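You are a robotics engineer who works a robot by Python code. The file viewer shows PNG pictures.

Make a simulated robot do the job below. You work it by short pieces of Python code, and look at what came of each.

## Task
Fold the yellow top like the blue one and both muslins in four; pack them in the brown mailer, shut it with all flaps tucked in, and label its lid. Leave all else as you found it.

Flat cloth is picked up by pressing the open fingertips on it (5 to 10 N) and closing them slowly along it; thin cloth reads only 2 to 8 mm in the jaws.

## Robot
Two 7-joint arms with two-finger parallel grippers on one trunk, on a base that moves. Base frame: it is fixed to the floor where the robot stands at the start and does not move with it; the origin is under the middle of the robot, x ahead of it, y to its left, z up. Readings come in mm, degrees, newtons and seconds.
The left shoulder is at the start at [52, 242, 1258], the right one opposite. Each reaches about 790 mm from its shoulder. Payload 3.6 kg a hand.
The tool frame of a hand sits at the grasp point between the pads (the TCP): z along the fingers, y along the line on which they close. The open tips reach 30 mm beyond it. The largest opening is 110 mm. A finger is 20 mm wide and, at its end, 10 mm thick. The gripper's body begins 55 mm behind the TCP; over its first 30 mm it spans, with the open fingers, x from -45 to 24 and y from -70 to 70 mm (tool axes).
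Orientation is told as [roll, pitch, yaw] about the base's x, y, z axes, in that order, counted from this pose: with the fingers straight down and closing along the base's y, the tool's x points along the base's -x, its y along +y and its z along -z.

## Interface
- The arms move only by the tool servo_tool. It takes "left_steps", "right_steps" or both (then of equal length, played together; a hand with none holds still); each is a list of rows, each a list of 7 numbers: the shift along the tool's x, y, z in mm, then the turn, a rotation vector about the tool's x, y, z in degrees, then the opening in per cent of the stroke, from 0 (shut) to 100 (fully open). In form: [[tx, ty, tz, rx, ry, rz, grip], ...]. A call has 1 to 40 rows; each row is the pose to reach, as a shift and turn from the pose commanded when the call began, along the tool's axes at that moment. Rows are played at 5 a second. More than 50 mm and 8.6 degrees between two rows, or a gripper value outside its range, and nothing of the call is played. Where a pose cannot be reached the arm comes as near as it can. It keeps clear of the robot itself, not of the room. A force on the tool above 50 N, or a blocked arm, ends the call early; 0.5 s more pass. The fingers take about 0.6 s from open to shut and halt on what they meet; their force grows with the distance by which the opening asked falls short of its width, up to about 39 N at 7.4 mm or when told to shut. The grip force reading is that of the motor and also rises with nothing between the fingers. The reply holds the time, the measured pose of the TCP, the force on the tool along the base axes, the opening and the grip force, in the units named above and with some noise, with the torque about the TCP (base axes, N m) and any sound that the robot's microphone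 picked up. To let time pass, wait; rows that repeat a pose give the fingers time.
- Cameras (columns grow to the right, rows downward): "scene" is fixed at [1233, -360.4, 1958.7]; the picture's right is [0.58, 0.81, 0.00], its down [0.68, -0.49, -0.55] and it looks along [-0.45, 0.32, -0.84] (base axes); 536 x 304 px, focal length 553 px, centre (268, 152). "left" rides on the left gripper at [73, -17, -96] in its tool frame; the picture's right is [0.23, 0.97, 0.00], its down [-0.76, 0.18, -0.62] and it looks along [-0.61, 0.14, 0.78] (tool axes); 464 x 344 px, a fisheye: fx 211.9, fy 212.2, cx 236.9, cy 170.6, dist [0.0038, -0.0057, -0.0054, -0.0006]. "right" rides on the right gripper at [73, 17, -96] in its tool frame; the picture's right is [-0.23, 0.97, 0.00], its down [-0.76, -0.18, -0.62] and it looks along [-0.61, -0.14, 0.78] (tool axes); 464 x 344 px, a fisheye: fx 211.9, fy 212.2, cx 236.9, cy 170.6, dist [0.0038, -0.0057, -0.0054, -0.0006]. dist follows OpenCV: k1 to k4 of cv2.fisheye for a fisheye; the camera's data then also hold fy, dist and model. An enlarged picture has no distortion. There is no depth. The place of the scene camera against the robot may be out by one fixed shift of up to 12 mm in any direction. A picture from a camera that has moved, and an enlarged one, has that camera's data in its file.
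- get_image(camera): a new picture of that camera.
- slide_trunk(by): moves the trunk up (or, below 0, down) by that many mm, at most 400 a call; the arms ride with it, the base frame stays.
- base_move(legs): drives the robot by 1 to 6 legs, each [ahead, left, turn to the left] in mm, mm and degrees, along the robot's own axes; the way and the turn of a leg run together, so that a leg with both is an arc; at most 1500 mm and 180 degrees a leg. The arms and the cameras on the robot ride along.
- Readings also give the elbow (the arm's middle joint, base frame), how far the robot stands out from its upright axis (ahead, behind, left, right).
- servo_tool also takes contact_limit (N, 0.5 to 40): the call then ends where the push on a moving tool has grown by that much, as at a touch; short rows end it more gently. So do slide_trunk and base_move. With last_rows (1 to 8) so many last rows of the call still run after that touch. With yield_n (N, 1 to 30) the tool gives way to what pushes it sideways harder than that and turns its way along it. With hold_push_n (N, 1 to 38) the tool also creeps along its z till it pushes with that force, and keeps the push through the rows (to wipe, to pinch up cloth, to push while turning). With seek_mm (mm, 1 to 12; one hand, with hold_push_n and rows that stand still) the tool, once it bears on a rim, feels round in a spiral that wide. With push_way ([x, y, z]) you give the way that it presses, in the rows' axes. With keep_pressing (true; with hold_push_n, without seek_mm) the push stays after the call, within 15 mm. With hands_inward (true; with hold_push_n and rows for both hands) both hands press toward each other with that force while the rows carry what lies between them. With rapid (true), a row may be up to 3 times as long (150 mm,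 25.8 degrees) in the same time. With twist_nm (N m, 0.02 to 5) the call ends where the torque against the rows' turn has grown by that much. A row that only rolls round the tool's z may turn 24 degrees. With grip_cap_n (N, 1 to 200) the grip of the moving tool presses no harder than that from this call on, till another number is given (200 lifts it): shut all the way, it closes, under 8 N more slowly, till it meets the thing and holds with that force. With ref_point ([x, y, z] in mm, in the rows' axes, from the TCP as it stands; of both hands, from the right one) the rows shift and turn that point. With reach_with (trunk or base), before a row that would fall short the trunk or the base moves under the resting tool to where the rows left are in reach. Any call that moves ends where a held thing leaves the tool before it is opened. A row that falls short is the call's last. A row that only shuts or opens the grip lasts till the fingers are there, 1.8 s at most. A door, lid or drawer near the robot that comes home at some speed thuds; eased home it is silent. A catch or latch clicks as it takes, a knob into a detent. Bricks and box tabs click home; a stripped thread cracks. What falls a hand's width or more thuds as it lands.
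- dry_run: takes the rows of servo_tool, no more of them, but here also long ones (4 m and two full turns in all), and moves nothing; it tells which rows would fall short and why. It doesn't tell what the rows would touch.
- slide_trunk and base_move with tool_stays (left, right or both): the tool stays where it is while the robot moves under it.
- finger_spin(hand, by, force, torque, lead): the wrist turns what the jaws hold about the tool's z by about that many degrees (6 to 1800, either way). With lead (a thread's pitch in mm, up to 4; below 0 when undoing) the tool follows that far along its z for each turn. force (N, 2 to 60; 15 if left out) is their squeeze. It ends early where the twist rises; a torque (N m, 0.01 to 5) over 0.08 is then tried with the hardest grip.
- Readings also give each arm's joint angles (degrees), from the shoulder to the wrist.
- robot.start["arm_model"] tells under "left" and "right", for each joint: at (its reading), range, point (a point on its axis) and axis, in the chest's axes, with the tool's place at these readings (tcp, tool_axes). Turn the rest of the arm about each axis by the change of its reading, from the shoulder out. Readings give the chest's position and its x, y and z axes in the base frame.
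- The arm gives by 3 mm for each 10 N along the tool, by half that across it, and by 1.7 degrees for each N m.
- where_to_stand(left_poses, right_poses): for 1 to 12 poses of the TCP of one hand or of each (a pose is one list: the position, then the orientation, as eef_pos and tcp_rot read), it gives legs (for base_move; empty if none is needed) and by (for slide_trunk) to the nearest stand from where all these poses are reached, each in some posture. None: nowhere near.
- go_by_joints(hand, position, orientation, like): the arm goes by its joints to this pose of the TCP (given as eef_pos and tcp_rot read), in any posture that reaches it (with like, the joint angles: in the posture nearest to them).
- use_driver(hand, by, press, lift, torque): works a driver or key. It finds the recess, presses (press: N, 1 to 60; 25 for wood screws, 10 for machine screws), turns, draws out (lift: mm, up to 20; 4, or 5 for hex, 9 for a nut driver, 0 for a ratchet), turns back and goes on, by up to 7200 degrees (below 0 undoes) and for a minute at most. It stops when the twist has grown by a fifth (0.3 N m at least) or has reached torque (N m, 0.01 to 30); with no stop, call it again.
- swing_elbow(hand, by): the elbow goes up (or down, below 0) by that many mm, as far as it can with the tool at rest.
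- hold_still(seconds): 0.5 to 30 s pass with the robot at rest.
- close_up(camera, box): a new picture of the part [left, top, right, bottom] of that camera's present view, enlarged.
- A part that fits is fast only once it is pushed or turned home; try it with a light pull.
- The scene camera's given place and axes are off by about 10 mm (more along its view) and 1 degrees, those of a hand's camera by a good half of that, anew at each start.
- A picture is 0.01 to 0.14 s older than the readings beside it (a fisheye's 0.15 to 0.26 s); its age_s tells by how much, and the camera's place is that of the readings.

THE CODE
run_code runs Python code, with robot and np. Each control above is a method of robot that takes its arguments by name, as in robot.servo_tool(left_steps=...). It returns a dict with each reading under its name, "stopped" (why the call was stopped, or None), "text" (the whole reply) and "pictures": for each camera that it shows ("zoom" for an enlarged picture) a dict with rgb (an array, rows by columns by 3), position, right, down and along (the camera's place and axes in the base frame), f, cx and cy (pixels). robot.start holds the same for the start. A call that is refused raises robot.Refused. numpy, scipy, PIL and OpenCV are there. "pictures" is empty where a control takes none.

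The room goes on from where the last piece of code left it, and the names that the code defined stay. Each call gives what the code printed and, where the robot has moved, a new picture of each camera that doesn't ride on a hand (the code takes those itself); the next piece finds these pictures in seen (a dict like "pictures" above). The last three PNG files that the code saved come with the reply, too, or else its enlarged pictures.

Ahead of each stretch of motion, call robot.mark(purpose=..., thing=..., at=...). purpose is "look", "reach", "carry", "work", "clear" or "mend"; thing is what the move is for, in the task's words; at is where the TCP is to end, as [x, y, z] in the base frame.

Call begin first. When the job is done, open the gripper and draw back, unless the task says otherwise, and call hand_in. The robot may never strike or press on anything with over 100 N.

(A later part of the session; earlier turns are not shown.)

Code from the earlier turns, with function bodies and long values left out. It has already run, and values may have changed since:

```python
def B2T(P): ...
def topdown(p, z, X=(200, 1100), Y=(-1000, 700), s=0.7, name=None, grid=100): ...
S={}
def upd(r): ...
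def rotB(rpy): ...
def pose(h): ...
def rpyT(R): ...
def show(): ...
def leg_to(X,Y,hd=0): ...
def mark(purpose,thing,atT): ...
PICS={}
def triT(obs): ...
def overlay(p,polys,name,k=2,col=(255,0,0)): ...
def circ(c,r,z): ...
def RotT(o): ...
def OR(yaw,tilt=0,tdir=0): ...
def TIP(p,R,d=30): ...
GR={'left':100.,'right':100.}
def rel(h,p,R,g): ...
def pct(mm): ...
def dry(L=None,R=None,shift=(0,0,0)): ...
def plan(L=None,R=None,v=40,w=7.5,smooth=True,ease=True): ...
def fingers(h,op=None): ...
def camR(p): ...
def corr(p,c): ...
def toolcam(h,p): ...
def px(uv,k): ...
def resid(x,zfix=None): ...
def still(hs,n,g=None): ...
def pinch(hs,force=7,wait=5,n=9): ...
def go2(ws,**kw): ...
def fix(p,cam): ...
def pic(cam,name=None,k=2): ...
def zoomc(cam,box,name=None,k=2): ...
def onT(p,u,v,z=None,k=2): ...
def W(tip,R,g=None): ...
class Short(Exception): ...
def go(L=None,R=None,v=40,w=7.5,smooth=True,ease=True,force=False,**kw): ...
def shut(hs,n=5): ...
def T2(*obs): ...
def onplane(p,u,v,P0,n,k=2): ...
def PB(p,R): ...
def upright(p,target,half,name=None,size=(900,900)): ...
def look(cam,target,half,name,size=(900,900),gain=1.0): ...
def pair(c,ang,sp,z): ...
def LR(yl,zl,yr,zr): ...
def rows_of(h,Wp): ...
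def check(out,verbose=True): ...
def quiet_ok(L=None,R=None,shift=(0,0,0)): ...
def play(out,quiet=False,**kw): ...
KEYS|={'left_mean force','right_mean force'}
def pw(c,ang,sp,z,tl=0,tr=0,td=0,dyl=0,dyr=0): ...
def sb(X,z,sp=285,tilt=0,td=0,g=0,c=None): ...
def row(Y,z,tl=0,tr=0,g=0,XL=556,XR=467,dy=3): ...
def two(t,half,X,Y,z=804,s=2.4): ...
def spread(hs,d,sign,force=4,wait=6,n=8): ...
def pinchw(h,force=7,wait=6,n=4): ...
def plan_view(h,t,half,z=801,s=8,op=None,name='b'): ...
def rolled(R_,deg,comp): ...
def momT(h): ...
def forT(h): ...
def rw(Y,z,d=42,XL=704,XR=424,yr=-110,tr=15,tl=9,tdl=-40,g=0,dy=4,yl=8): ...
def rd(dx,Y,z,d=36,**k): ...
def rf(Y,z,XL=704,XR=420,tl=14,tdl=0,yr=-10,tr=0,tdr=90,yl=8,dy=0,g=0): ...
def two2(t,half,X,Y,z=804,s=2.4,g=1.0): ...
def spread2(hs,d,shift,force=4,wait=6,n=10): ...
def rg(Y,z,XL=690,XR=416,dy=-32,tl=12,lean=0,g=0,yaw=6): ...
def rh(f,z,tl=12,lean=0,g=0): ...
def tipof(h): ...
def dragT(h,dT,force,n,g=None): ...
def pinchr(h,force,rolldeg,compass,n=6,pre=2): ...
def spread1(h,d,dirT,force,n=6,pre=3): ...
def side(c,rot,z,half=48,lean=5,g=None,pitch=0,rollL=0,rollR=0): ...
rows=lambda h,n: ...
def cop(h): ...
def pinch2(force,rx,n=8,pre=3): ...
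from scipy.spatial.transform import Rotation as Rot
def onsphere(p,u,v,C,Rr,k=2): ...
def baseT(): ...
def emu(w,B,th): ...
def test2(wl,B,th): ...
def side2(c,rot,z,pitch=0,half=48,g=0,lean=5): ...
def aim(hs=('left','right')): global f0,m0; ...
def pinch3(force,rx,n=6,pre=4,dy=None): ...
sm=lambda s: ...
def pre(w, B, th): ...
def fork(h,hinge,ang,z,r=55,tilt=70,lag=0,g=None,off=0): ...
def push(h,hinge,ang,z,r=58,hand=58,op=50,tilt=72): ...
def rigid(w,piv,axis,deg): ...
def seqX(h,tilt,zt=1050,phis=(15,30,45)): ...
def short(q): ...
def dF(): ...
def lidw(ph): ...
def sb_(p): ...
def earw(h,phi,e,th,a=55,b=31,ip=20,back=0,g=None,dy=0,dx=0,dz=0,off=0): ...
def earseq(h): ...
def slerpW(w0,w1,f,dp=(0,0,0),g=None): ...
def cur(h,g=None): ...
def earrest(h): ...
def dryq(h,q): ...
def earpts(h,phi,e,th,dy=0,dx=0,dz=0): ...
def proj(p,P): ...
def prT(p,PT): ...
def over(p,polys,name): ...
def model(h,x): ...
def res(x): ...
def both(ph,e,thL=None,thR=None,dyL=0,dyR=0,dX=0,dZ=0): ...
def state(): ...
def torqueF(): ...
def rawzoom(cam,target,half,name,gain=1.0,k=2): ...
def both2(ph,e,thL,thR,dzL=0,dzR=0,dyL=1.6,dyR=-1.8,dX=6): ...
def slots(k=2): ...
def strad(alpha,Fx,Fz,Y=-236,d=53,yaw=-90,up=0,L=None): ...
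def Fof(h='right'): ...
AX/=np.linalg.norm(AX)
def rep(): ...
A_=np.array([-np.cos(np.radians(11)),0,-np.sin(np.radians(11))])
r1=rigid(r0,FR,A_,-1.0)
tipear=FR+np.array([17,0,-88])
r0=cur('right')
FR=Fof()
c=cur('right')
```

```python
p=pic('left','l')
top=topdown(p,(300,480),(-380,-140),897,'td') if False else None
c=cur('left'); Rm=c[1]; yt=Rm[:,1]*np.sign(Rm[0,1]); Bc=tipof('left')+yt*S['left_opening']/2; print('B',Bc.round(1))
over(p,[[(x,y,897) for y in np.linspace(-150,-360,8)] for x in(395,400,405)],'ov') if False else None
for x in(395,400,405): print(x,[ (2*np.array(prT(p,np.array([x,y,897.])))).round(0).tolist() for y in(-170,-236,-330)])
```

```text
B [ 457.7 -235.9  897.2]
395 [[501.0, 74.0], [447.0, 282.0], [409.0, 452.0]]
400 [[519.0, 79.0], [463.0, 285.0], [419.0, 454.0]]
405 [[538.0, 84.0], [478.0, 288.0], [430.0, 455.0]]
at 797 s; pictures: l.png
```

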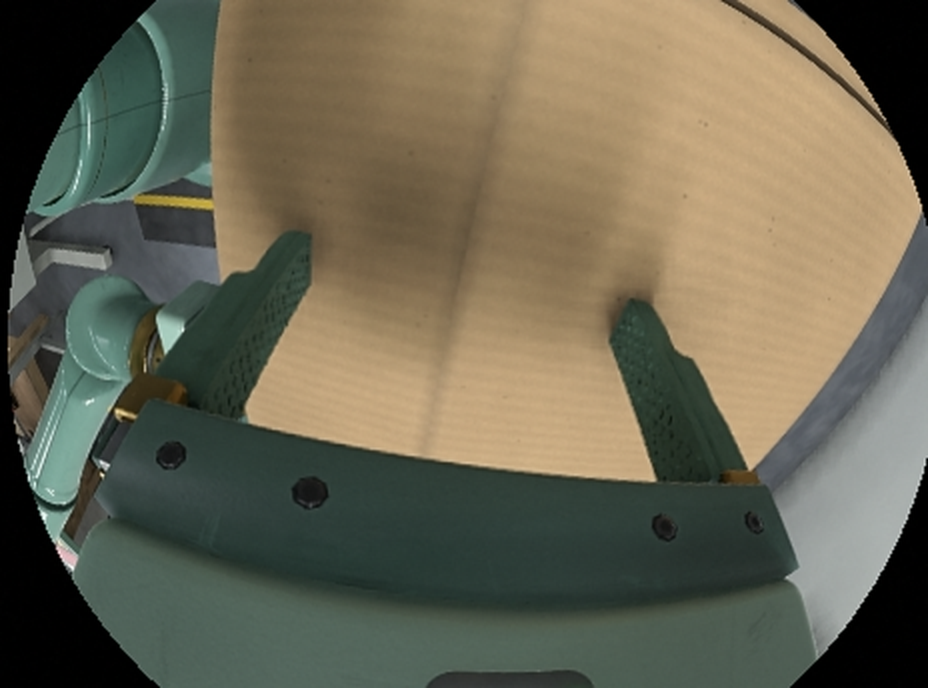

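```python
d1,d2=57.5,50.0; AX=np.array([-0.038,1,0]); AX/=np.linalg.norm(AX)
def geo(ep):
    e_=np.radians(ep); v=np.array([d1+d2*np.cos(e_),d2*np.sin(e_)]); return np.linalg.norm(v),np.degrees(np.arctan2(v[1],v[0]))
def roll_to(eps,force=18,squeeze=0.0,keep=True):
    c=cur('left'); Rm=c[1]; yt=Rm[:,1]*np.sign(Rm[0,1]); L0=S['left_opening']; B_=tipof('left')+yt*L0/2
    b0=np.degrees(np.arcsin(yt[2])); Wp=[]
    for ep in eps:
        L_,b_=geo(ep); w=rigid(c,B_,AX,-(b_-b0)); y2=w[1][:,1]*np.sign(w[1][0,1])
        Wp.append((w[0]+y2*(L0-L_)/2,RotT(w[1]),pct(L_-squeeze)))
    rws=rows_of('left',Wp); way=(Rm.T@np.array([0,0,-1.])).tolist()
    d=robot.dry_run(left_steps=rws)
    if 'every row is in reach' not in d['text']: print(d['text']); return
    r=upd(robot.servo_tool(left_steps=rws,hold_push_n=force,push_way=way,keep_pressing=keep)); GR['left']=Wp[-1][2]
    print([l for l in r['text'].split('\n') if l.split(':')[0] not in KEYS]); show()
    c=cur('left'); yt=c[1][:,1]*np.sign(c[1][0,1]); print('B',(tipof('left')+yt*S['left_opening']/2).round(1),'beta',np.degrees(np.arcsin(yt[2])).round(1),'M',momT('left').round(2))
print([np.round(geo(e),1).tolist() for e in(11,28,45,70,90)])
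```

```text
[[107.0, 5.1], [104.3, 13.0], [99.4, 20.8], [88.2, 32.2], [76.2, 41.0]]
at 797 s; pictures: none, as the robot has not moved
```

```python
mark('work','brown mailer, front flap',[400,-236,915])
roll_to([6,11,16,20,24,28],force=17)
zoomc('scene',[235,60,355,130],'z1',k=2); zoomc('scene',[220,0,380,130],'z2',k=2)
```

```text
['left_still pressing with: 17', 'stops so far: 1']
left [ 398.5 -236.6  916.4] [ 11.7   0.4 -89.8] F [-1.1  2.3 16.3] open 104.4 gf 1.7
right [ 340.6 -364.4  845.6] [176.7  79.9  -2.4] F [-2.1  1.3  0.1] open 11.2 gf 0.1
base [-120. -237.] -0.1 chest [ -90. -238. 1263.] stop None t 798.7
B [ 455.6 -236.3  897.6] beta 11.7 M [0.05 0.28 0.06]
at 799 s; pictures: scene, z1.png, z2.png
```

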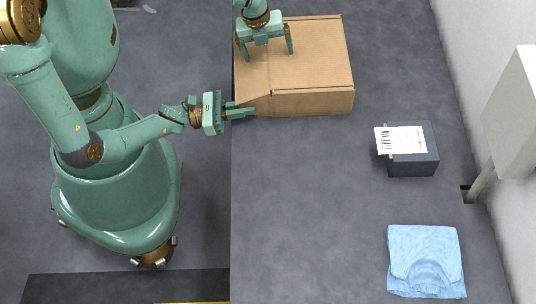

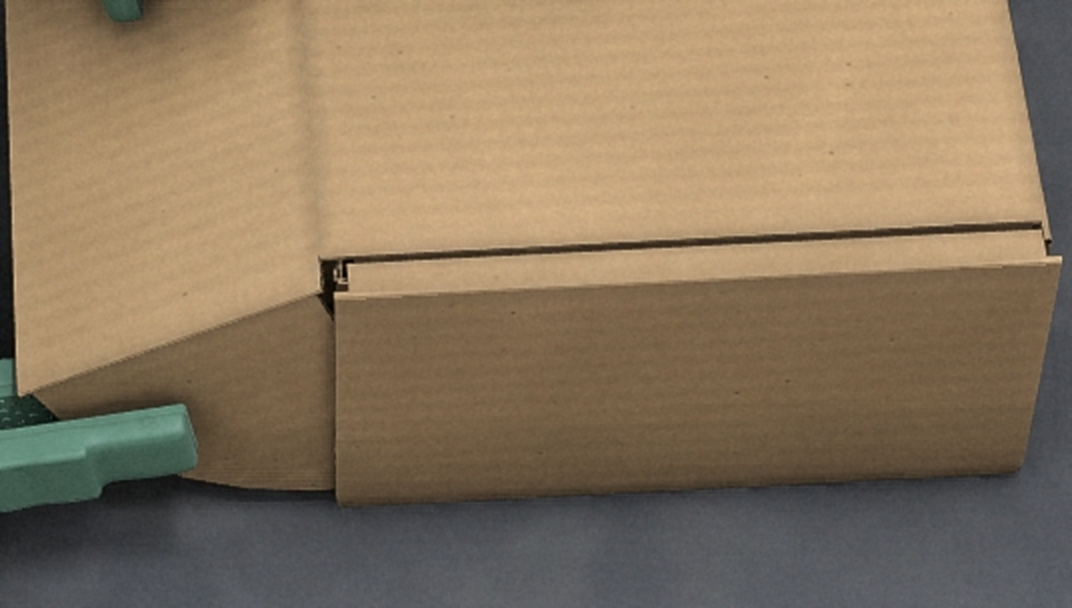

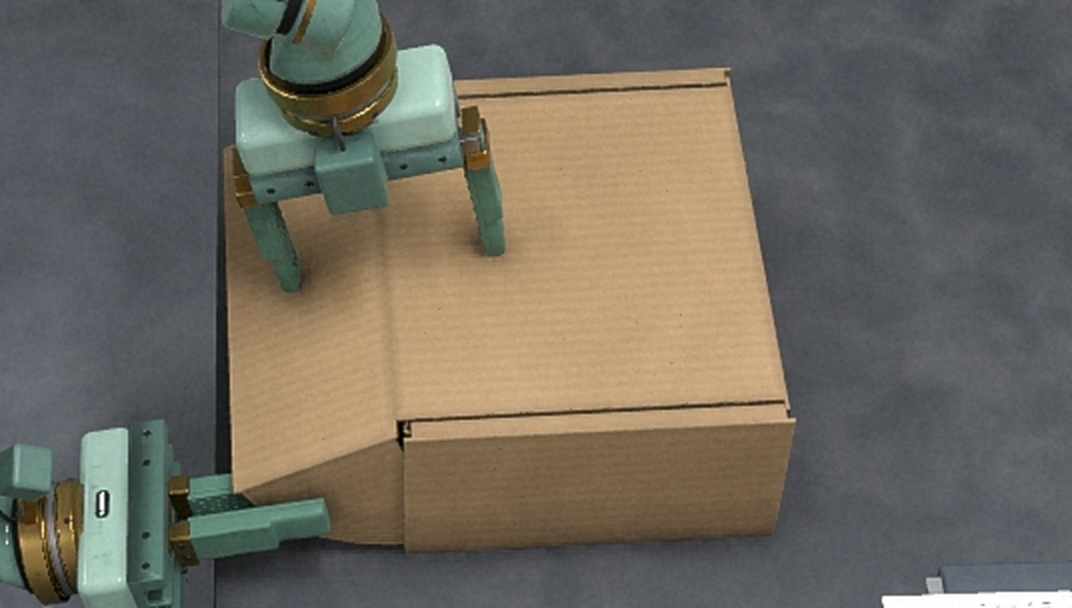

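```python
mark('clear','brown mailer, right ear',[268,-385,862])
c=cur('right'); zt=c[1][:,2]
wa=(c[0]-45*np.array([1,0,0.03]),c[1],pct(11))
wb=(np.array([268,-385,862.]),OR(180,80,0),0)
print(Rot.from_matrix(c[1].T@wb[1]).as_rotvec(degrees=True).round(1))
go(R=[wa,wb],v=25,w=6)
mark('work','brown mailer, front flap',[392,-236,898])
roll_to([31,35,39,43,47,51,55,59,62],force=18,squeeze=0.5)
zoomc('scene',[235,60,355,130],'z1',k=2); zoomc('scene',[220,0,380,130],'z2',k=2)
```

```text
[ -0.9 -20.1   0.6]
!! ['left_still pressing with: 17', 'stops so far: 1']
left [ 399.  -236.8  915.9] [ 12.    0.4 -89.8] F [ 0.6  2.1 18.2] open 104.2 gf 0.5
right [ 267.9 -385.2  861.9] [  -0.    80.  -179.8] F [-1.8  1.4  0.2] open 0.0 gf 29.2
base [-120. -237.] -0.1 chest [ -90. -238. 1263.] stop None t 801.1
['left_still pressing with: 18', 'stops so far: 1']
left [ 398.  -238.1  903.8] [ 27.4   1.  -89.9] F [-4.6  0.7 14.6] open 92.7 gf 0.1
right [ 268.6 -385.3  862.4] [-1.000e-01  8.000e+01 -1.799e+02] F [-1.6  1.2  0. ] open 0.0 gf 29.0
base [-120. -237.] -0.1 chest [ -91. -239. 1263.] stop None t 803.3
B [ 452.9 -237.9  898.5] beta 27.4 M [0.11 0.68 0.08]
at 803 s; pictures: scene, z1.png, z2.png
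```

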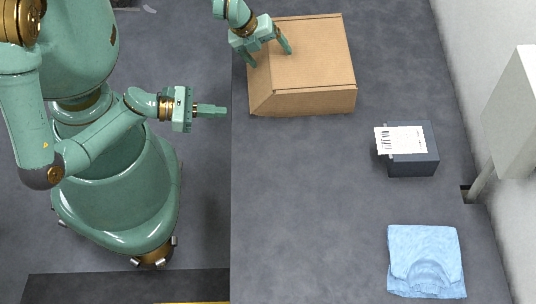

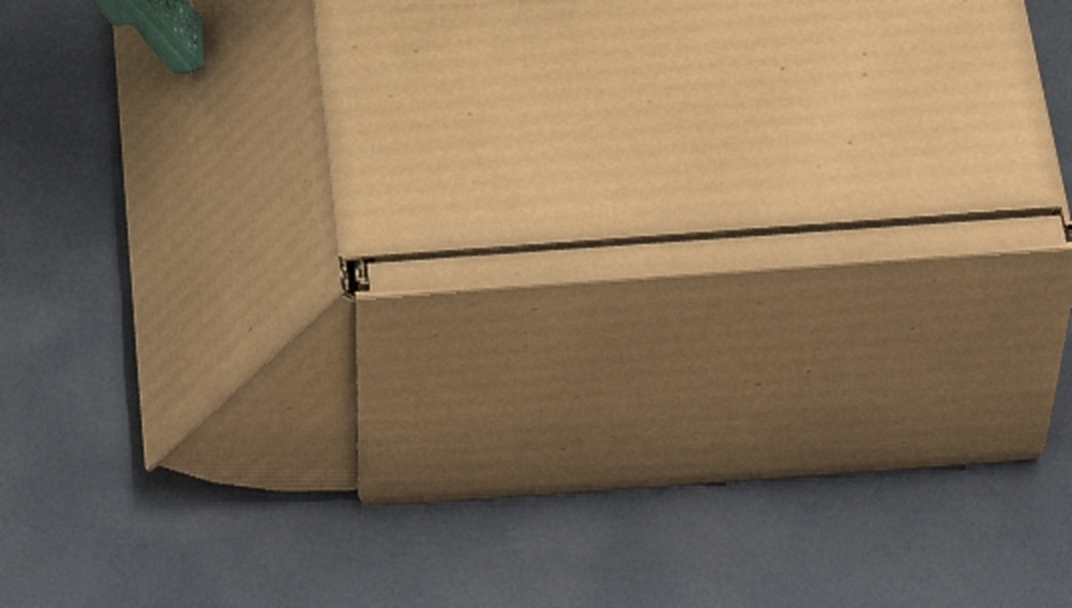

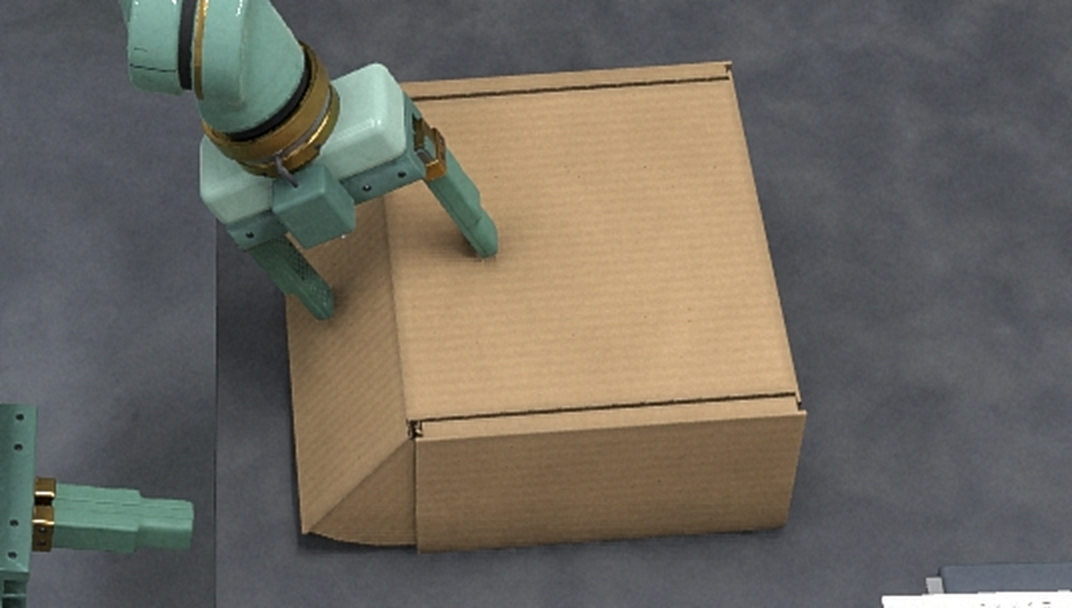

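```python
BY=3.5; FS=np.array([399.,-236,902])
def pushw(ep,tilt,gap=0,d=74,g=pct(64)):
    e_=np.radians(ep); b=np.radians(BY); ex=np.array([np.cos(b),np.sin(b),0]); ez=np.array([0,0,1.])
    n=-np.sin(e_)*ex+np.cos(e_)*ez; a=-np.cos(e_)*ex-np.sin(e_)*ez
    return W(FS+d*a+n*(gap+9*abs(np.sin(np.radians(tilt-ep)))),OR(180+BY,tilt,BY),g)
c=cur('left'); t=tipof('left')
Lw=[W(t+[-2,0,30],OR(-90,20,0),pct(98)),W([475,-234,932],OR(-89,8,0),pct(104)),W([515,-231,904],OR(-88,0,0),pct(104))]
Rw=[W([298,-378,892],OR(180,70,0),pct(15)),W([312,-290,898],OR(182,55,2),pct(50)),pushw(33,47,gap=12)]
print(dryq('right',Rw+[pushw(45,50),pushw(60,57),pushw(75,64),pushw(92,70)]),dryq('left',Lw))
mark('reach','brown mailer, lid and front flap',Rw[-1][0])
go(L=Lw,R=Rw,v=[22,32,22],w=6)
r=upd(robot.servo_tool(left_steps=[[0,0,0,0,0,0,GR['left']]]*6,hold_push_n=16,keep_pressing=True)); show(); print(tipof('left').round(1),momT('left').round(2))
pic('right','r'); zoomc('scene',[220,0,380,130],'z2',k=2)
```

```text
(row 6: the arm would meet the other arm; short by 22.0 mm and 3.0 degrees of 10 (row 5: the arm is stretched; short by 15.0 mm and 2.0 degrees of 6
DRY: left hand would fall short: row 7, 8, 9 (row 7: the arm is stretched; short by 5.0 mm and 1.0 degrees; the last pose is in reach with the trunk moved by -100.0 mm; with reach_with the robot looks for a place from which the rows are in reach) (of 9 rows)
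Traceback (most recent call last):
  File "code335", line 11, in <module>
    go(L=Lw,R=Rw,v=[22,32,22],w=6)
    ~~^^^^^^^^^^^^^^^^^^^^^^^^^^^^
  File "code31", line 12, in go
    if not force and not check(out): raise Short()
                                     ^^^^^^^^^^^^^
Short
at 803 s; pictures: scene
```

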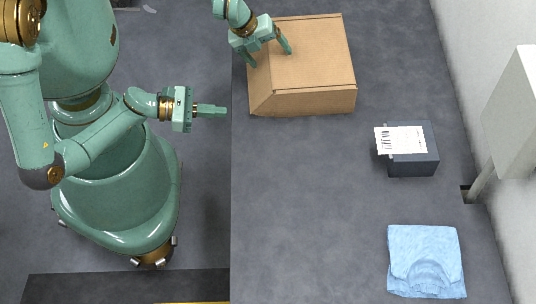

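```python
PW=[pushw(45,50),pushw(60,57),pushw(75,64),pushw(92,70)]
for X_,tl,td in((500,15,0),(500,20,-30),(490,12,-20),(520,25,-30)):
    Lw=[W(t+[-2,0,30],OR(-90,22,0),pct(96)),W([460,-234,938],OR(-90,(22+tl)/2,td/2),pct(50)),W([X_,-231,906],OR(-90,tl,td),0)]
    print(X_,tl,td,short(quiet_ok(Lw+[Lw[-1]]*4,Rw+PW)))
```

```text
500 15 0 ok
500 20 -30 ok
490 12 -20 ok
520 25 -30 ok
at 803 s; pictures: scene
```

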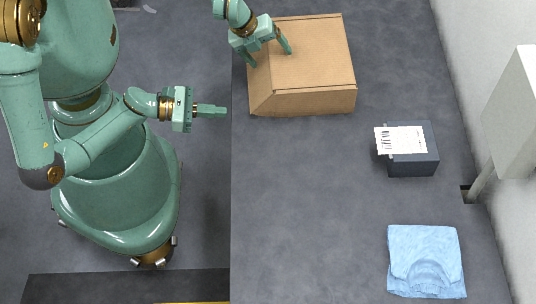

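```python
sel=None
for X_,tl,op in((495,15,100),(485,20,90),(475,25,80)):
    Lw=[W(t+[-2,0,30],OR(-90,21,0),pct(96)),W([452,-234,938],OR(-89,13,-45),pct(op)),W([X_,-231,906],OR(-88,tl,-88),pct(op))]
    s_=short(quiet_ok(Lw+[Lw[-1]]*4,Rw+PW)); print(X_,tl,s_)
    if s_=='ok': sel=Lw; break
if sel is None: Lw=[W(t+[-2,0,30],OR(-90,22,0),pct(96)),W([460,-234,938],OR(-90,17,-10),pct(50)),W([490,-231,906],OR(-90,12,-20),0)]
mark('reach','brown mailer, lid and front flap',Rw[-1][0])
go(L=Lw,R=Rw,v=[22,32,22],w=6)
def holdlid(force,n=6):
    c=cur('left'); way=(c[1].T@np.array([0,0,-1.])).tolist()
    r=upd(robot.servo_tool(left_steps=[[0,0,0,0,0,0,GR['left']]]*n,hold_push_n=force,push_way=way,keep_pressing=True)); show(); print(tipof('left').round(1),momT('left').round(2))
holdlid(16)
pic('right','r'); zoomc('scene',[220,0,380,130],'z2',k=2)
```

```text
495 15 (row 6: the arm is stretched; short by 3.0 mm and 1.0 degrees of 10
485 20 ok
!! ['stops so far: 1']
left [ 485.8 -219.   929.5] [  0.7 -20.2 -88.1] F [-1.  -0.3  2.9] open 91.0 gf 0.8
right [ 308.6 -241.2  893.9] [  -0.2   46.6 -176.9] F [-1.4  1.1  0.1] open 65.0 gf 0.0
base [-120. -237.] -0.1 chest [ -90. -238. 1263.] stop None t 805.9
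left [ 486.1 -218.9  928.8] [ -0.1 -20.3 -87.9] F [ 0.2  0.  14.5] open 90.7 gf 0.0
right [ 308.  -241.2  893.9] [  -0.2   46.7 -176.9] F [-1.2  0.7 -0.2] open 65.0 gf 0.0
base [-120. -237.] -0.1 chest [ -90. -238. 1263.] stop None t 807.4
[ 486.4 -229.3  900.7] [ 0.08  0.74 -0.04]
at 807 s; pictures: scene, r.png, z2.png
```

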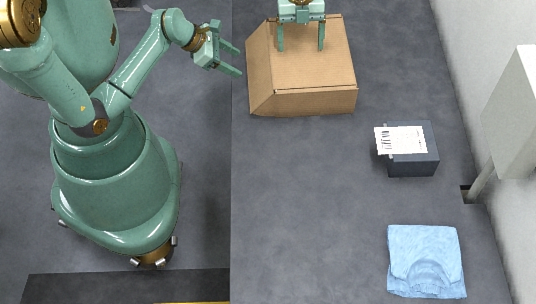

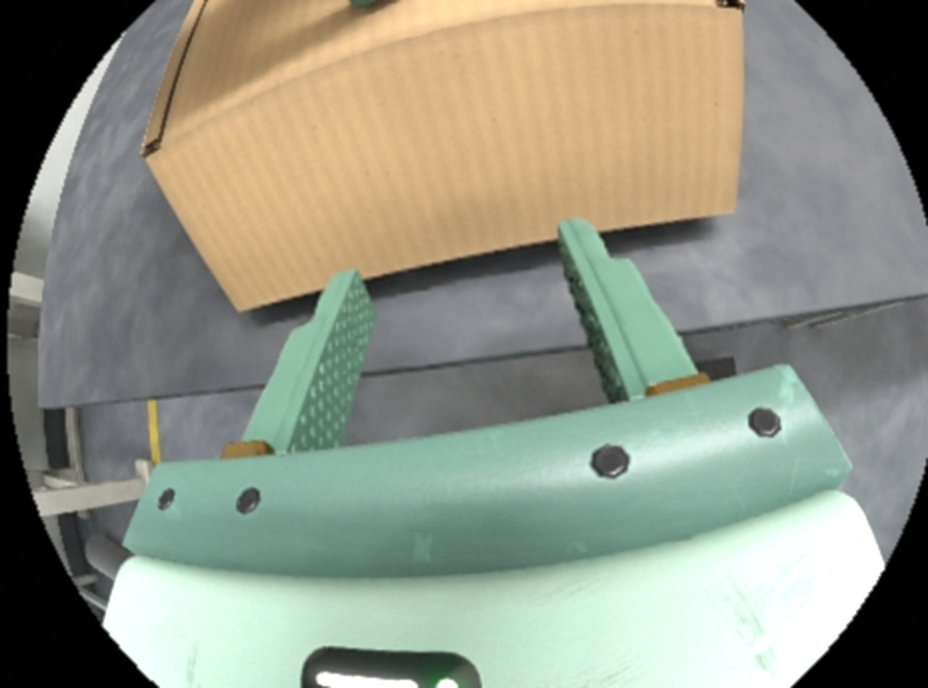

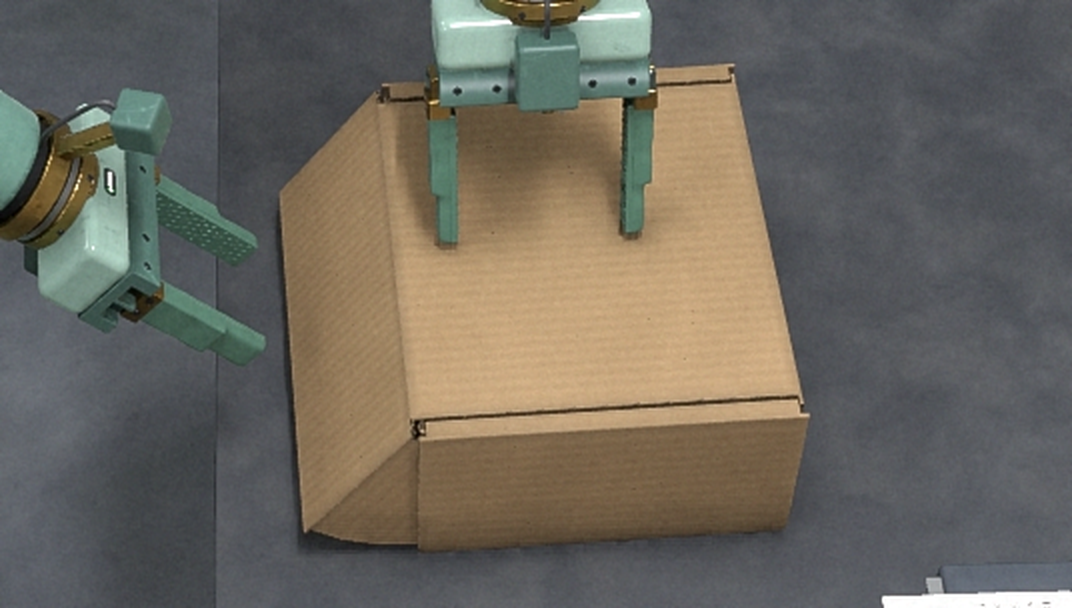

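```python
p=PICS['r']
tl=onT(p,153,156,900,k=2); tr=onT(p,742,12,900,k=2); print(tl.round(1),tr.round(1),np.linalg.norm(tl-tr).round(1),np.degrees(np.arctan2(tr[0]-tl[0],tl[1]-tr[1])).round(1))
for z in(825,830,835):
    a=onT(p,240,312,z,k=2); b=onT(p,735,212,z,k=2); print(z,a.round(1),b.round(1),np.linalg.norm(a-b).round(1),np.linalg.norm((a+b)/2-(tl+tr)/2).round(1),np.degrees(np.arctan2(b[0]-a[0],a[1]-b[1])).round(1))
```

```text
[ 405.7 -108.2  900. ] [ 413.1 -360.   900. ] 251.9 1.7
825 [ 345.8 -107.1  825. ] [ 356.8 -362.   825. ] 255.1 94.9 2.5
830 [ 344.2 -111.4  830. ] [ 354.9 -359.1  830. ] 247.9 92.1 2.5
835 [ 342.6 -115.8  835. ] [ 353.  -356.3  835. ] 240.7 89.6 2.5
at 807 s; pictures: none, as the robot has not moved
```

```python
BY=3.0; FS=np.array([409.,-234,901])
mark('work','brown mailer, front flap',pushw(84,68)[0])
fR0=forT('right').copy()
go(R=[pushw(50,54,gap=5)],v=20,w=6)
go(R=[pushw(57,57),pushw(66,61),pushw(75,65),pushw(84,68)],v=7,w=3,contact_limit=24)
print('dF',(forT('right')-fR0).round(1),'left tip',tipof('left').round(1),'M',momT('right').round(2))
zoomc('scene',[235,60,355,130],'z1',k=2); zoomc('scene',[220,0,380,130],'z2',k=2); pic('right','r');
```

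```text
!! ['left_still pressing with: 16', 'stops so far: 1']
left [ 486.1 -218.9  928.8] [ -0.1 -20.3 -87.9] F [ 0.4  0.1 16.7] open 90.7 gf 0.1
right [ 333.3 -238.1  865.7] [   0.2   54.  -176.4] F [-1.2  0.9  0.4] open 65.0 gf 0.1
base [-120. -237.] -0.1 chest [ -91. -238. 1263.] stop None t 808.4
!! ['left_still pressing with: 16', 'stops so far: 1']
left [ 486.2 -218.8  929.1] [  0.3 -20.3 -88. ] F [ 5.   0.3 15. ] open 90.2 gf 0.0
right [ 367.4 -235.4  839.1] [   0.4   68.2 -177. ] F [-10.9   0.4   1.2] open 65.0 gf 0.3
base [-120. -237.] -0.1 chest [ -91. -238. 1263.] stop None t 810.8
dF [-9.6 -0.4  1.4] left tip [ 486.7 -229.2  901. ] M [-0.08 -0.1  -0.26]
at 811 s; pictures: scene, z1.png, z2.png, r.png
```

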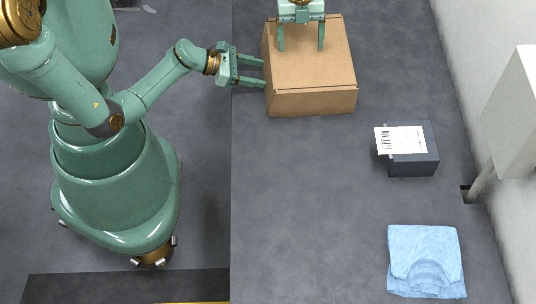

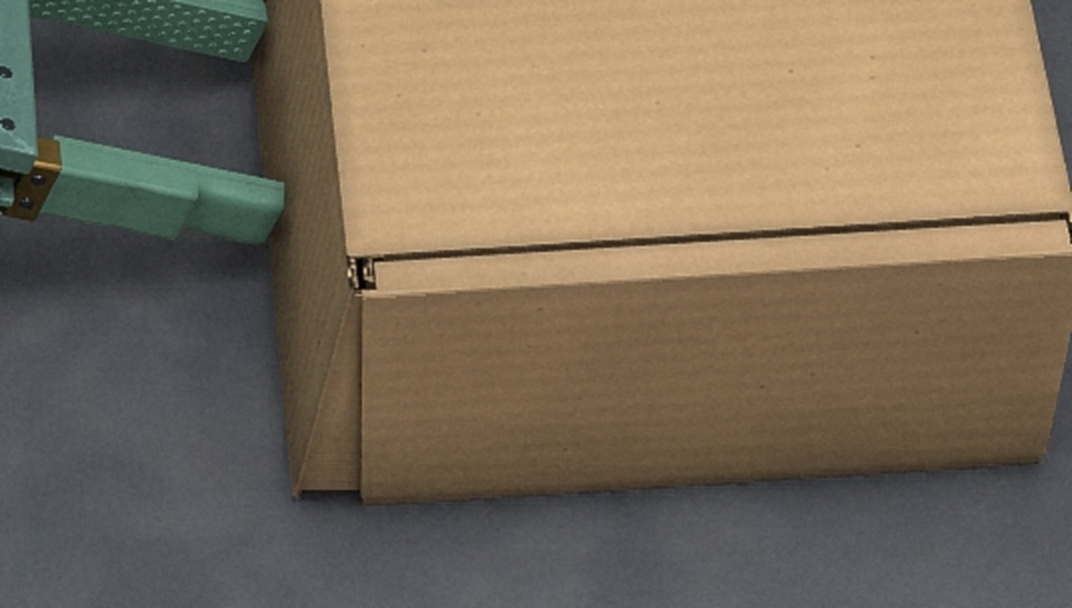

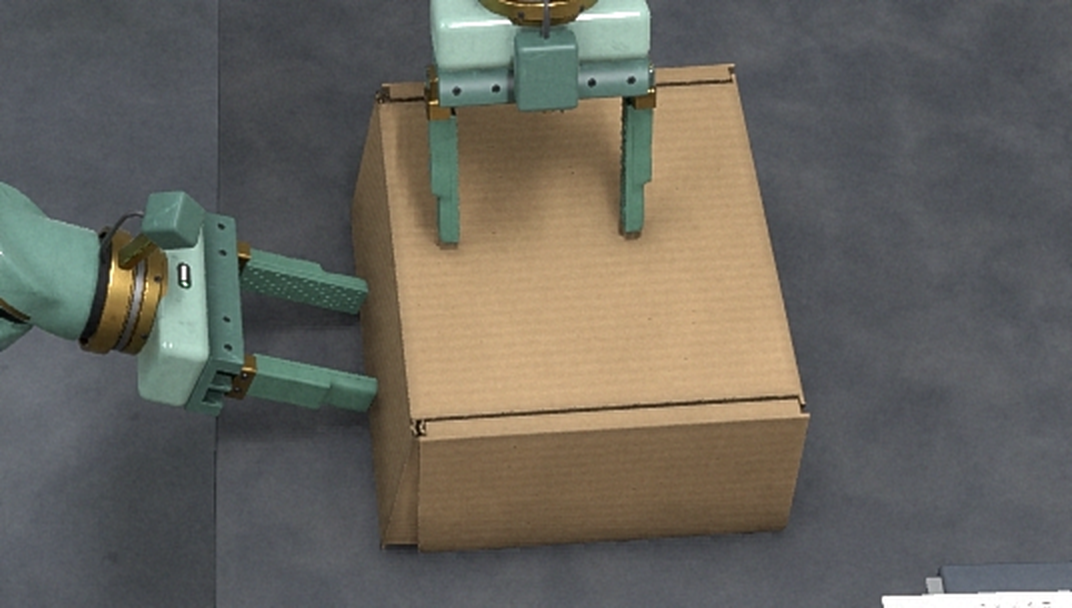

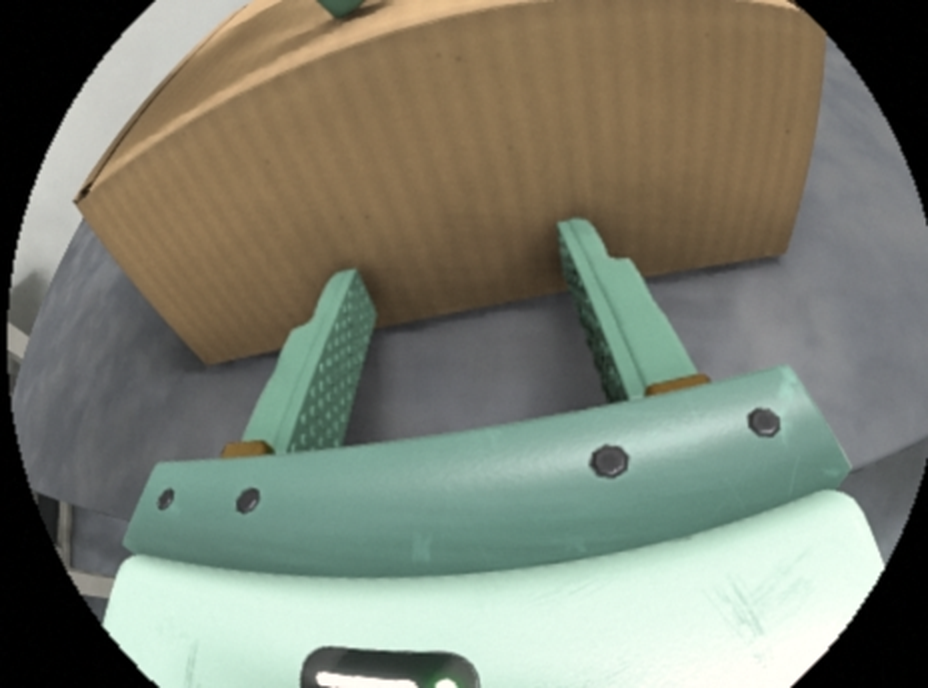

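```python
c=cur('right'); ex=np.array([np.cos(np.radians(3)),np.sin(np.radians(3)),0])
mark('work','brown mailer, front flap home',c[0]+ex*13)
go(R=[(c[0]+ex*8+[0,0,-1],c[1],None),(c[0]+ex*17+[0,0,-1.5],c[1],None)],v=2.0,ease=False,contact_limit=7)
print('dF',(forT('right')-fR0).round(1),'moved',(cur('right')[0]-c[0]).round(1),'left tip',tipof('left').round(1),'M',momT('right').round(2))
zoomc('scene',[240,60,360,130],'z1',k=2); zoomc('scene',[220,0,380,130],'z2',k=2);
```

```text
!! ['left_still pressing with: 16', 'stops so far: 1', "stopped in row 9 (right hand): the force on the tool changed by as much as was asked; the commanded pose now lies on the row's line, as far along as the tool got"]
left [ 487.1 -218.7  928.9] [  0.3 -20.3 -87.9] F [ 4.3  0.2 15.3] open 90.2 gf 0.0
right [ 380.7 -235.1  836.8] [   0.5   68.1 -176.8] F [-4.9  0.9  0.2] open 65.0 gf 0.0
base [-120. -237.] -0.1 chest [ -90. -238. 1263.] stop stopped in row 9 (right hand): the force on the tool changed by as much as was asked; the commanded pose now lies on the row's line, as far along as the tool got t 813.1
dF [-3.6  0.2  0.4] moved [13.4  0.3 -2.3] left tip [ 487.6 -229.1  900.8] M [-0.07 -0.02 -0.09]
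at 813 s; pictures: scene, z1.png, z2.png
```

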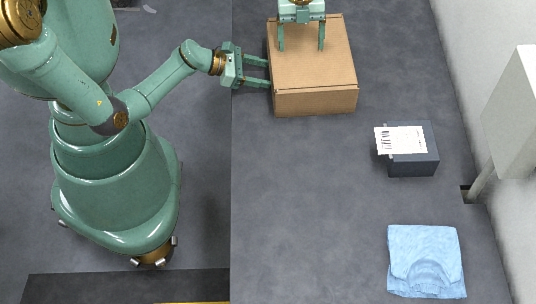

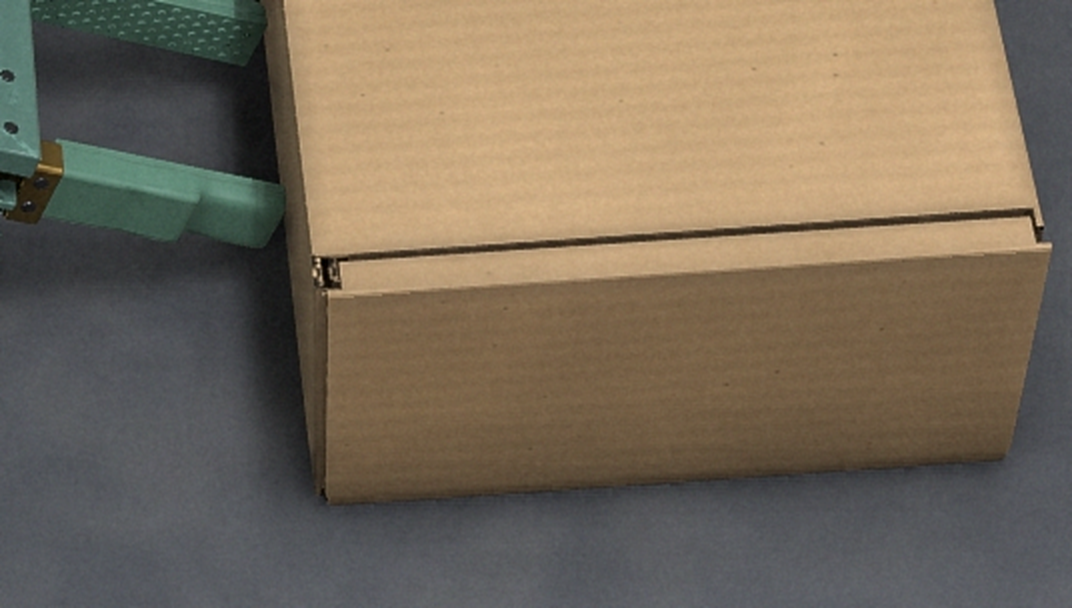

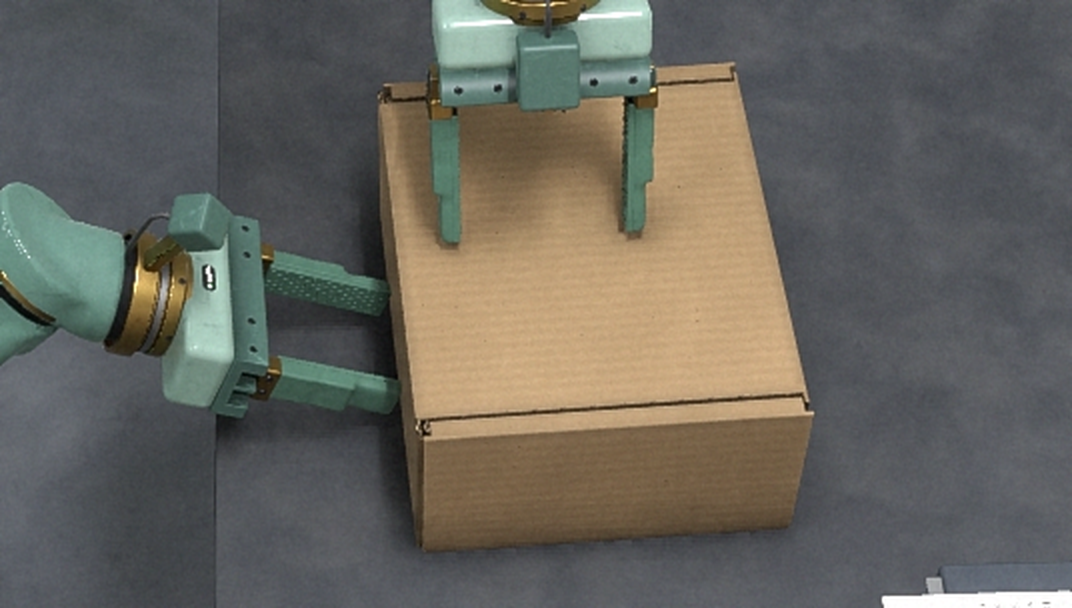

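```python
z=zoomc('scene',[360,105,455,185],'z1',k=2)
z2=zoomc('scene',[368,116,414,162],'z2',k=2)
print(z['rgb'].shape,z2['rgb'].shape)
print([k for k in PICS.keys()])
```

```text
(304, 536, 3) (304, 536, 3)
['l1', 'r1', 'l2', 'r2', 'l3', 'r3', 'l4', 'r4', 'l5', 'r5', 'l6', 'r6', 'l7', 'r7', 'l8', 'r8', 'r9', 'l9', 'r10', 'zs', 'r11', 'r12', 'l12', 'r13', 'r14', 'zl', 'zr', 'zb1', 'zb2', 'zb3', 'zb4', 'zb5', 'zb6', 'zg', 'zw', 'zg2', 'zg3', 'zg4', 'zg5', 'v1', 'v2', 'v3', 'v4', 'v5', 'v6', 's.png', 'l.png', 'r.png', 'a', 'c', 'l', 'r', 'b', 's0', 'rz', 'l0', 'lz', 'r0', 's_old', 'lz2', 'lz3', 'rz2', 'rz3', 'z1', 'z2', 'z3']
at 813 s; pictures: z1.png, z2.png
```

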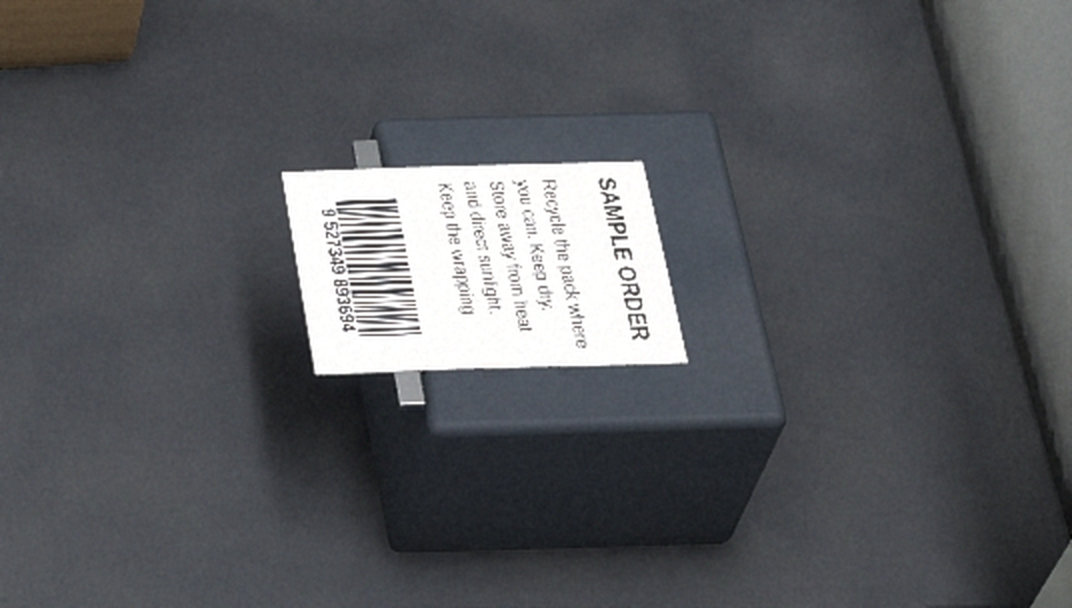

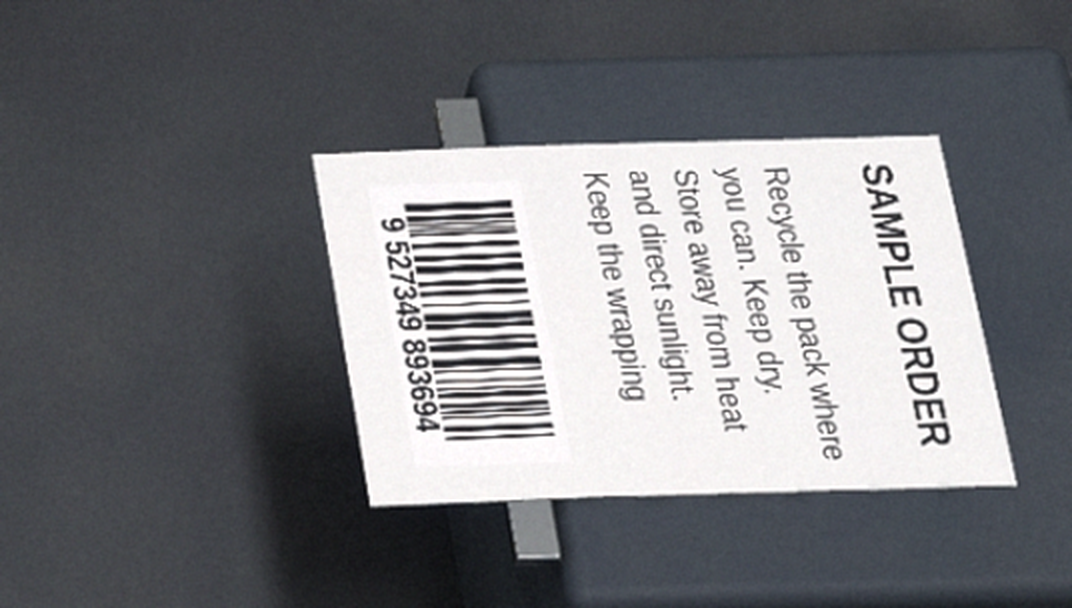

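```python
z=PICS['z1']; zb=PICS['z2']
b1=onT(z,393,552,802); b2=onT(z,733,545,802); print('bottom',b1,b2)
for zz in(878,884,890): print(zz,onT(z,428,437,zz),onT(z,786,428,zz))
for zz in(885,):
    C=[onT(zb,u,v,zz) for u,v in[(312,154),(370,507),(1017,486),(938,135)]]; print(C,[np.linalg.norm(C[i]-C[(i+1)%4]).round(1) for i in range(4)])
    print('bar',onT(zb,443,148,zz),onT(zb,509,500,zz),onT(zb,485,147,zz))
mark('clear','brown mailer, front flap',[335,-262,856])
c=cur('right')
go(R=[(c[0]-ex*14+[0,0,3],c[1],None),(np.array([335,-262,856.]),OR(183,72,3),pct(55))],v=[12,25])
zoomc('scene',[240,60,360,130],'z3',k=2); pic('right','r');
```

```text
bottom [ 688.2 -548.6  802. ] [ 795.9 -548.   802. ]
878 [ 684.5 -553.1  878. ] [ 792.4 -551.9  878. ]
884 [ 682.9 -556.8  884. ] [ 790.2 -555.7  884. ]
890 [ 681.3 -560.5  890. ] [ 787.9 -559.4  890. ]
[array([ 650.8, -459.9,  885. ]), array([ 651.8, -535. ,  885. ]), array([ 764.4, -532.8,  885. ]), array([ 763.2, -457.9,  885. ])] [np.float64(75.1), np.float64(112.6), np.float64(74.9), np.float64(112.4)]
bar [ 674.4 -459.   885. ] [ 676. -534.  885.] [ 681.9 -458.9  885. ]
!! ['left_still pressing with: 16', 'stops so far: 1']
left [ 486.6 -218.8  928.8] [  0.1 -20.3 -87.9] F [ 2.5  0.2 15.8] open 90.4 gf 0.0
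right [ 335.1 -262.   856.5] [  -0.    72.  -177.2] F [-1.4  1.4 -0.1] open 54.9 gf 0.0
base [-120. -237.] -0.1 chest [ -90. -238. 1263.] stop None t 814.4
at 814 s; pictures: scene, z3.png, r.png
```

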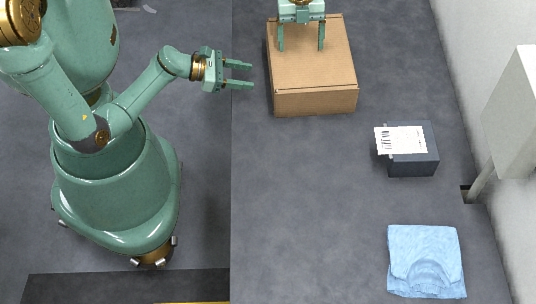

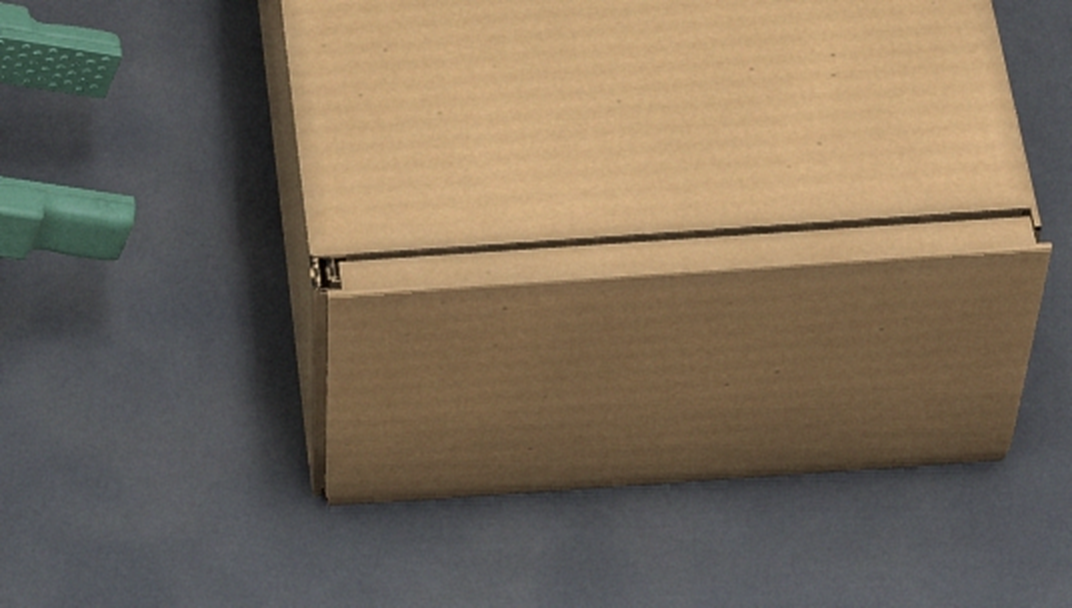

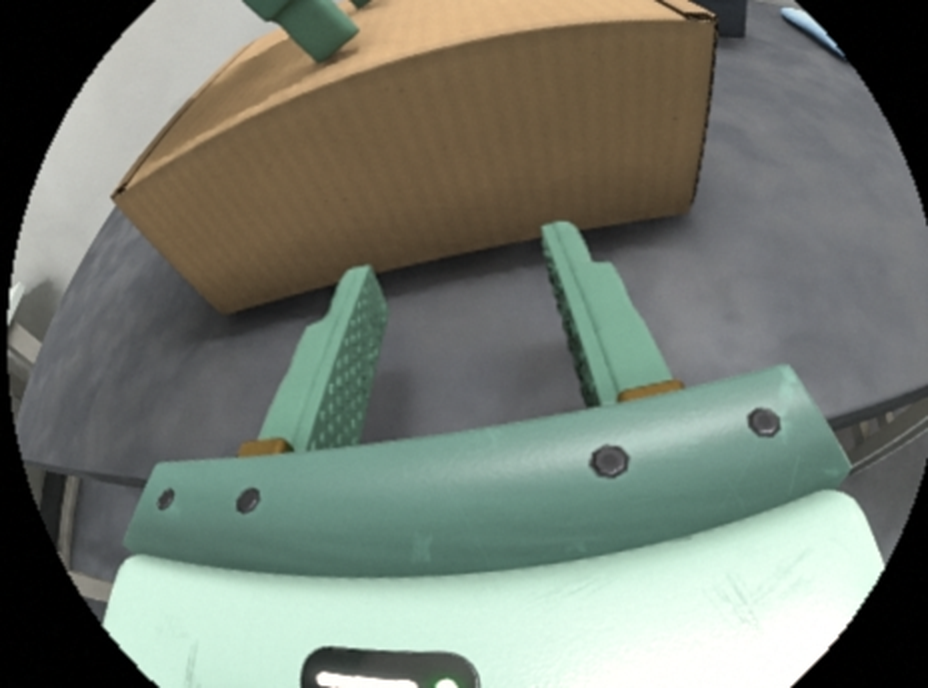

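```python
for zz in(870,874):
    print(zz,onT(z,428,437,zz),[onT(zb,u,v,zz).tolist() for u,v in[(312,154),(370,507),(1017,486),(938,135)]],'bar',onT(zb,443,148,zz),onT(zb,509,500,zz))
def HZ(tdir,down,side=-1):
    "fingers nearly level toward tdir, closing up-down; camera to the right (side -1) or left (+1)"
    return OR(tdir+(90 if side<0 else -90),90-down,tdir)
print(HZ(0,8).round(2))
G=W([672,-490,872],HZ(1,8),pct(20)); P_=W([468,-232,925],HZ(3,14),0)
c=cur('right')
for side in(-1,1):
    G=W([672,-490,872],HZ(1,8,side),pct(20)); P_=W([468,-232,925],HZ(3,14,side),0)
    m1=W([400,-440,900],slerpW(c,G,0.5)[1],pct(30)); m2=W([590,-490,885],G[1],pct(25))
    for dx in(0,60,100,140):
        print(side,dx,short(quiet_ok(None,[m1,m2,G],shift=(dx,0,0))),'|',short(quiet_ok(None,[m1,m2,W([620,-470,950],G[1]),P_],shift=(dx,0,0))))
```

```text
870 [ 686.7 -548.1  870. ] [[654.4, -449.2, 870.0], [655.4, -525.4, 870.0], [769.6, -523.1, 870.0], [768.4, -447.2, 870.0]] bar [ 678.3 -448.3  870. ] [ 680.  -524.4  870. ]
874 [ 685.6 -550.6  874. ] [[653.5, -452.1, 874.0], [654.5, -527.9, 874.0], [768.2, -525.7, 874.0], [767.0, -450.0, 874.0]] bar [ 677.3 -451.2  874. ] [ 679.  -526.9  874. ]
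[[-0.   -0.14  0.99]
 [-1.    0.    0.  ]
 [-0.   -0.99 -0.14]]
-1 0 (row 15: the arm is stretched; short by 18.0 mm and 0.0 degrees of 16 | ok
-1 60 ok | ok
-1 100 ok | ok
-1 140 ok | ok
1 0 (row 15: the arm is stretched; short by 18.0 mm and 0.0 degrees of 16 | ok
1 60 ok | ok
1 100 ok | ok
1 140 ok | ok
at 814 s; pictures: scene
```

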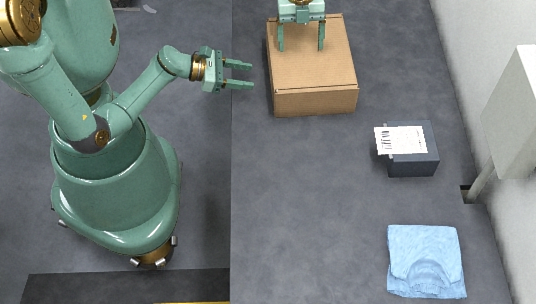

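```python
c=cur('right'); G=W([672,-488,872],HZ(1,8),pct(22))
t=tipof('left'); cl=cur('left')
Rw=[W([372,-375,885],slerpW(c,G,0.45)[1],pct(38)),W([505,-488,886],G[1],pct(24))]
Lw=[W(t+[0,8,40],cl[1],pct(80)),W([465,-150,985],OR(-88,15,-88),pct(50))]
mark('reach','label',[550,-488,890])
go(L=Lw,R=Rw,v=[30,35],w=7.5)
upd(robot.base_move(legs=[leg_to(-45,-237,0)])); show(); print(S['right_elbow'],B2T(S['right_elbow']).round(0))
zoomc('scene',[230,0,460,190],'z3',k=2); pic('right','r'); look('right',[680,-488,872],70,'z2');
```

```text
!! ['stops so far: 1']
left [ 463.6 -142.3 1005.5] [  0.8 -14.7 -88. ] F [ 0.6 -0.8  0. ] open 49.3 gf 0.2
right [ 475.9 -489.   889.8] [-81.8  -0.1  91. ] F [-1.7  1.4  0.1] open 23.8 gf 0.0
base [-120. -237.] -0.1 chest [ -89. -239. 1263.] stop None t 818.5
left [ 538.9 -141.6 1005.4] [  0.7 -14.7 -87.9] F [ 0.5 -0.6  0. ] open 49.3 gf 0.0
right [ 551.7 -487.9  889.3] [-81.8  -0.1  91.1] F [-1.9  1.  -0.3] open 23.8 gf 0.0
base [ -44. -241.] 0.2 chest [ -14. -238. 1263.] stop None t 820.0
[517.1, -242.9, 971.3] [  88. -565.  971.]
at 820 s; pictures: scene, z3.png, r.png, z2.png
```

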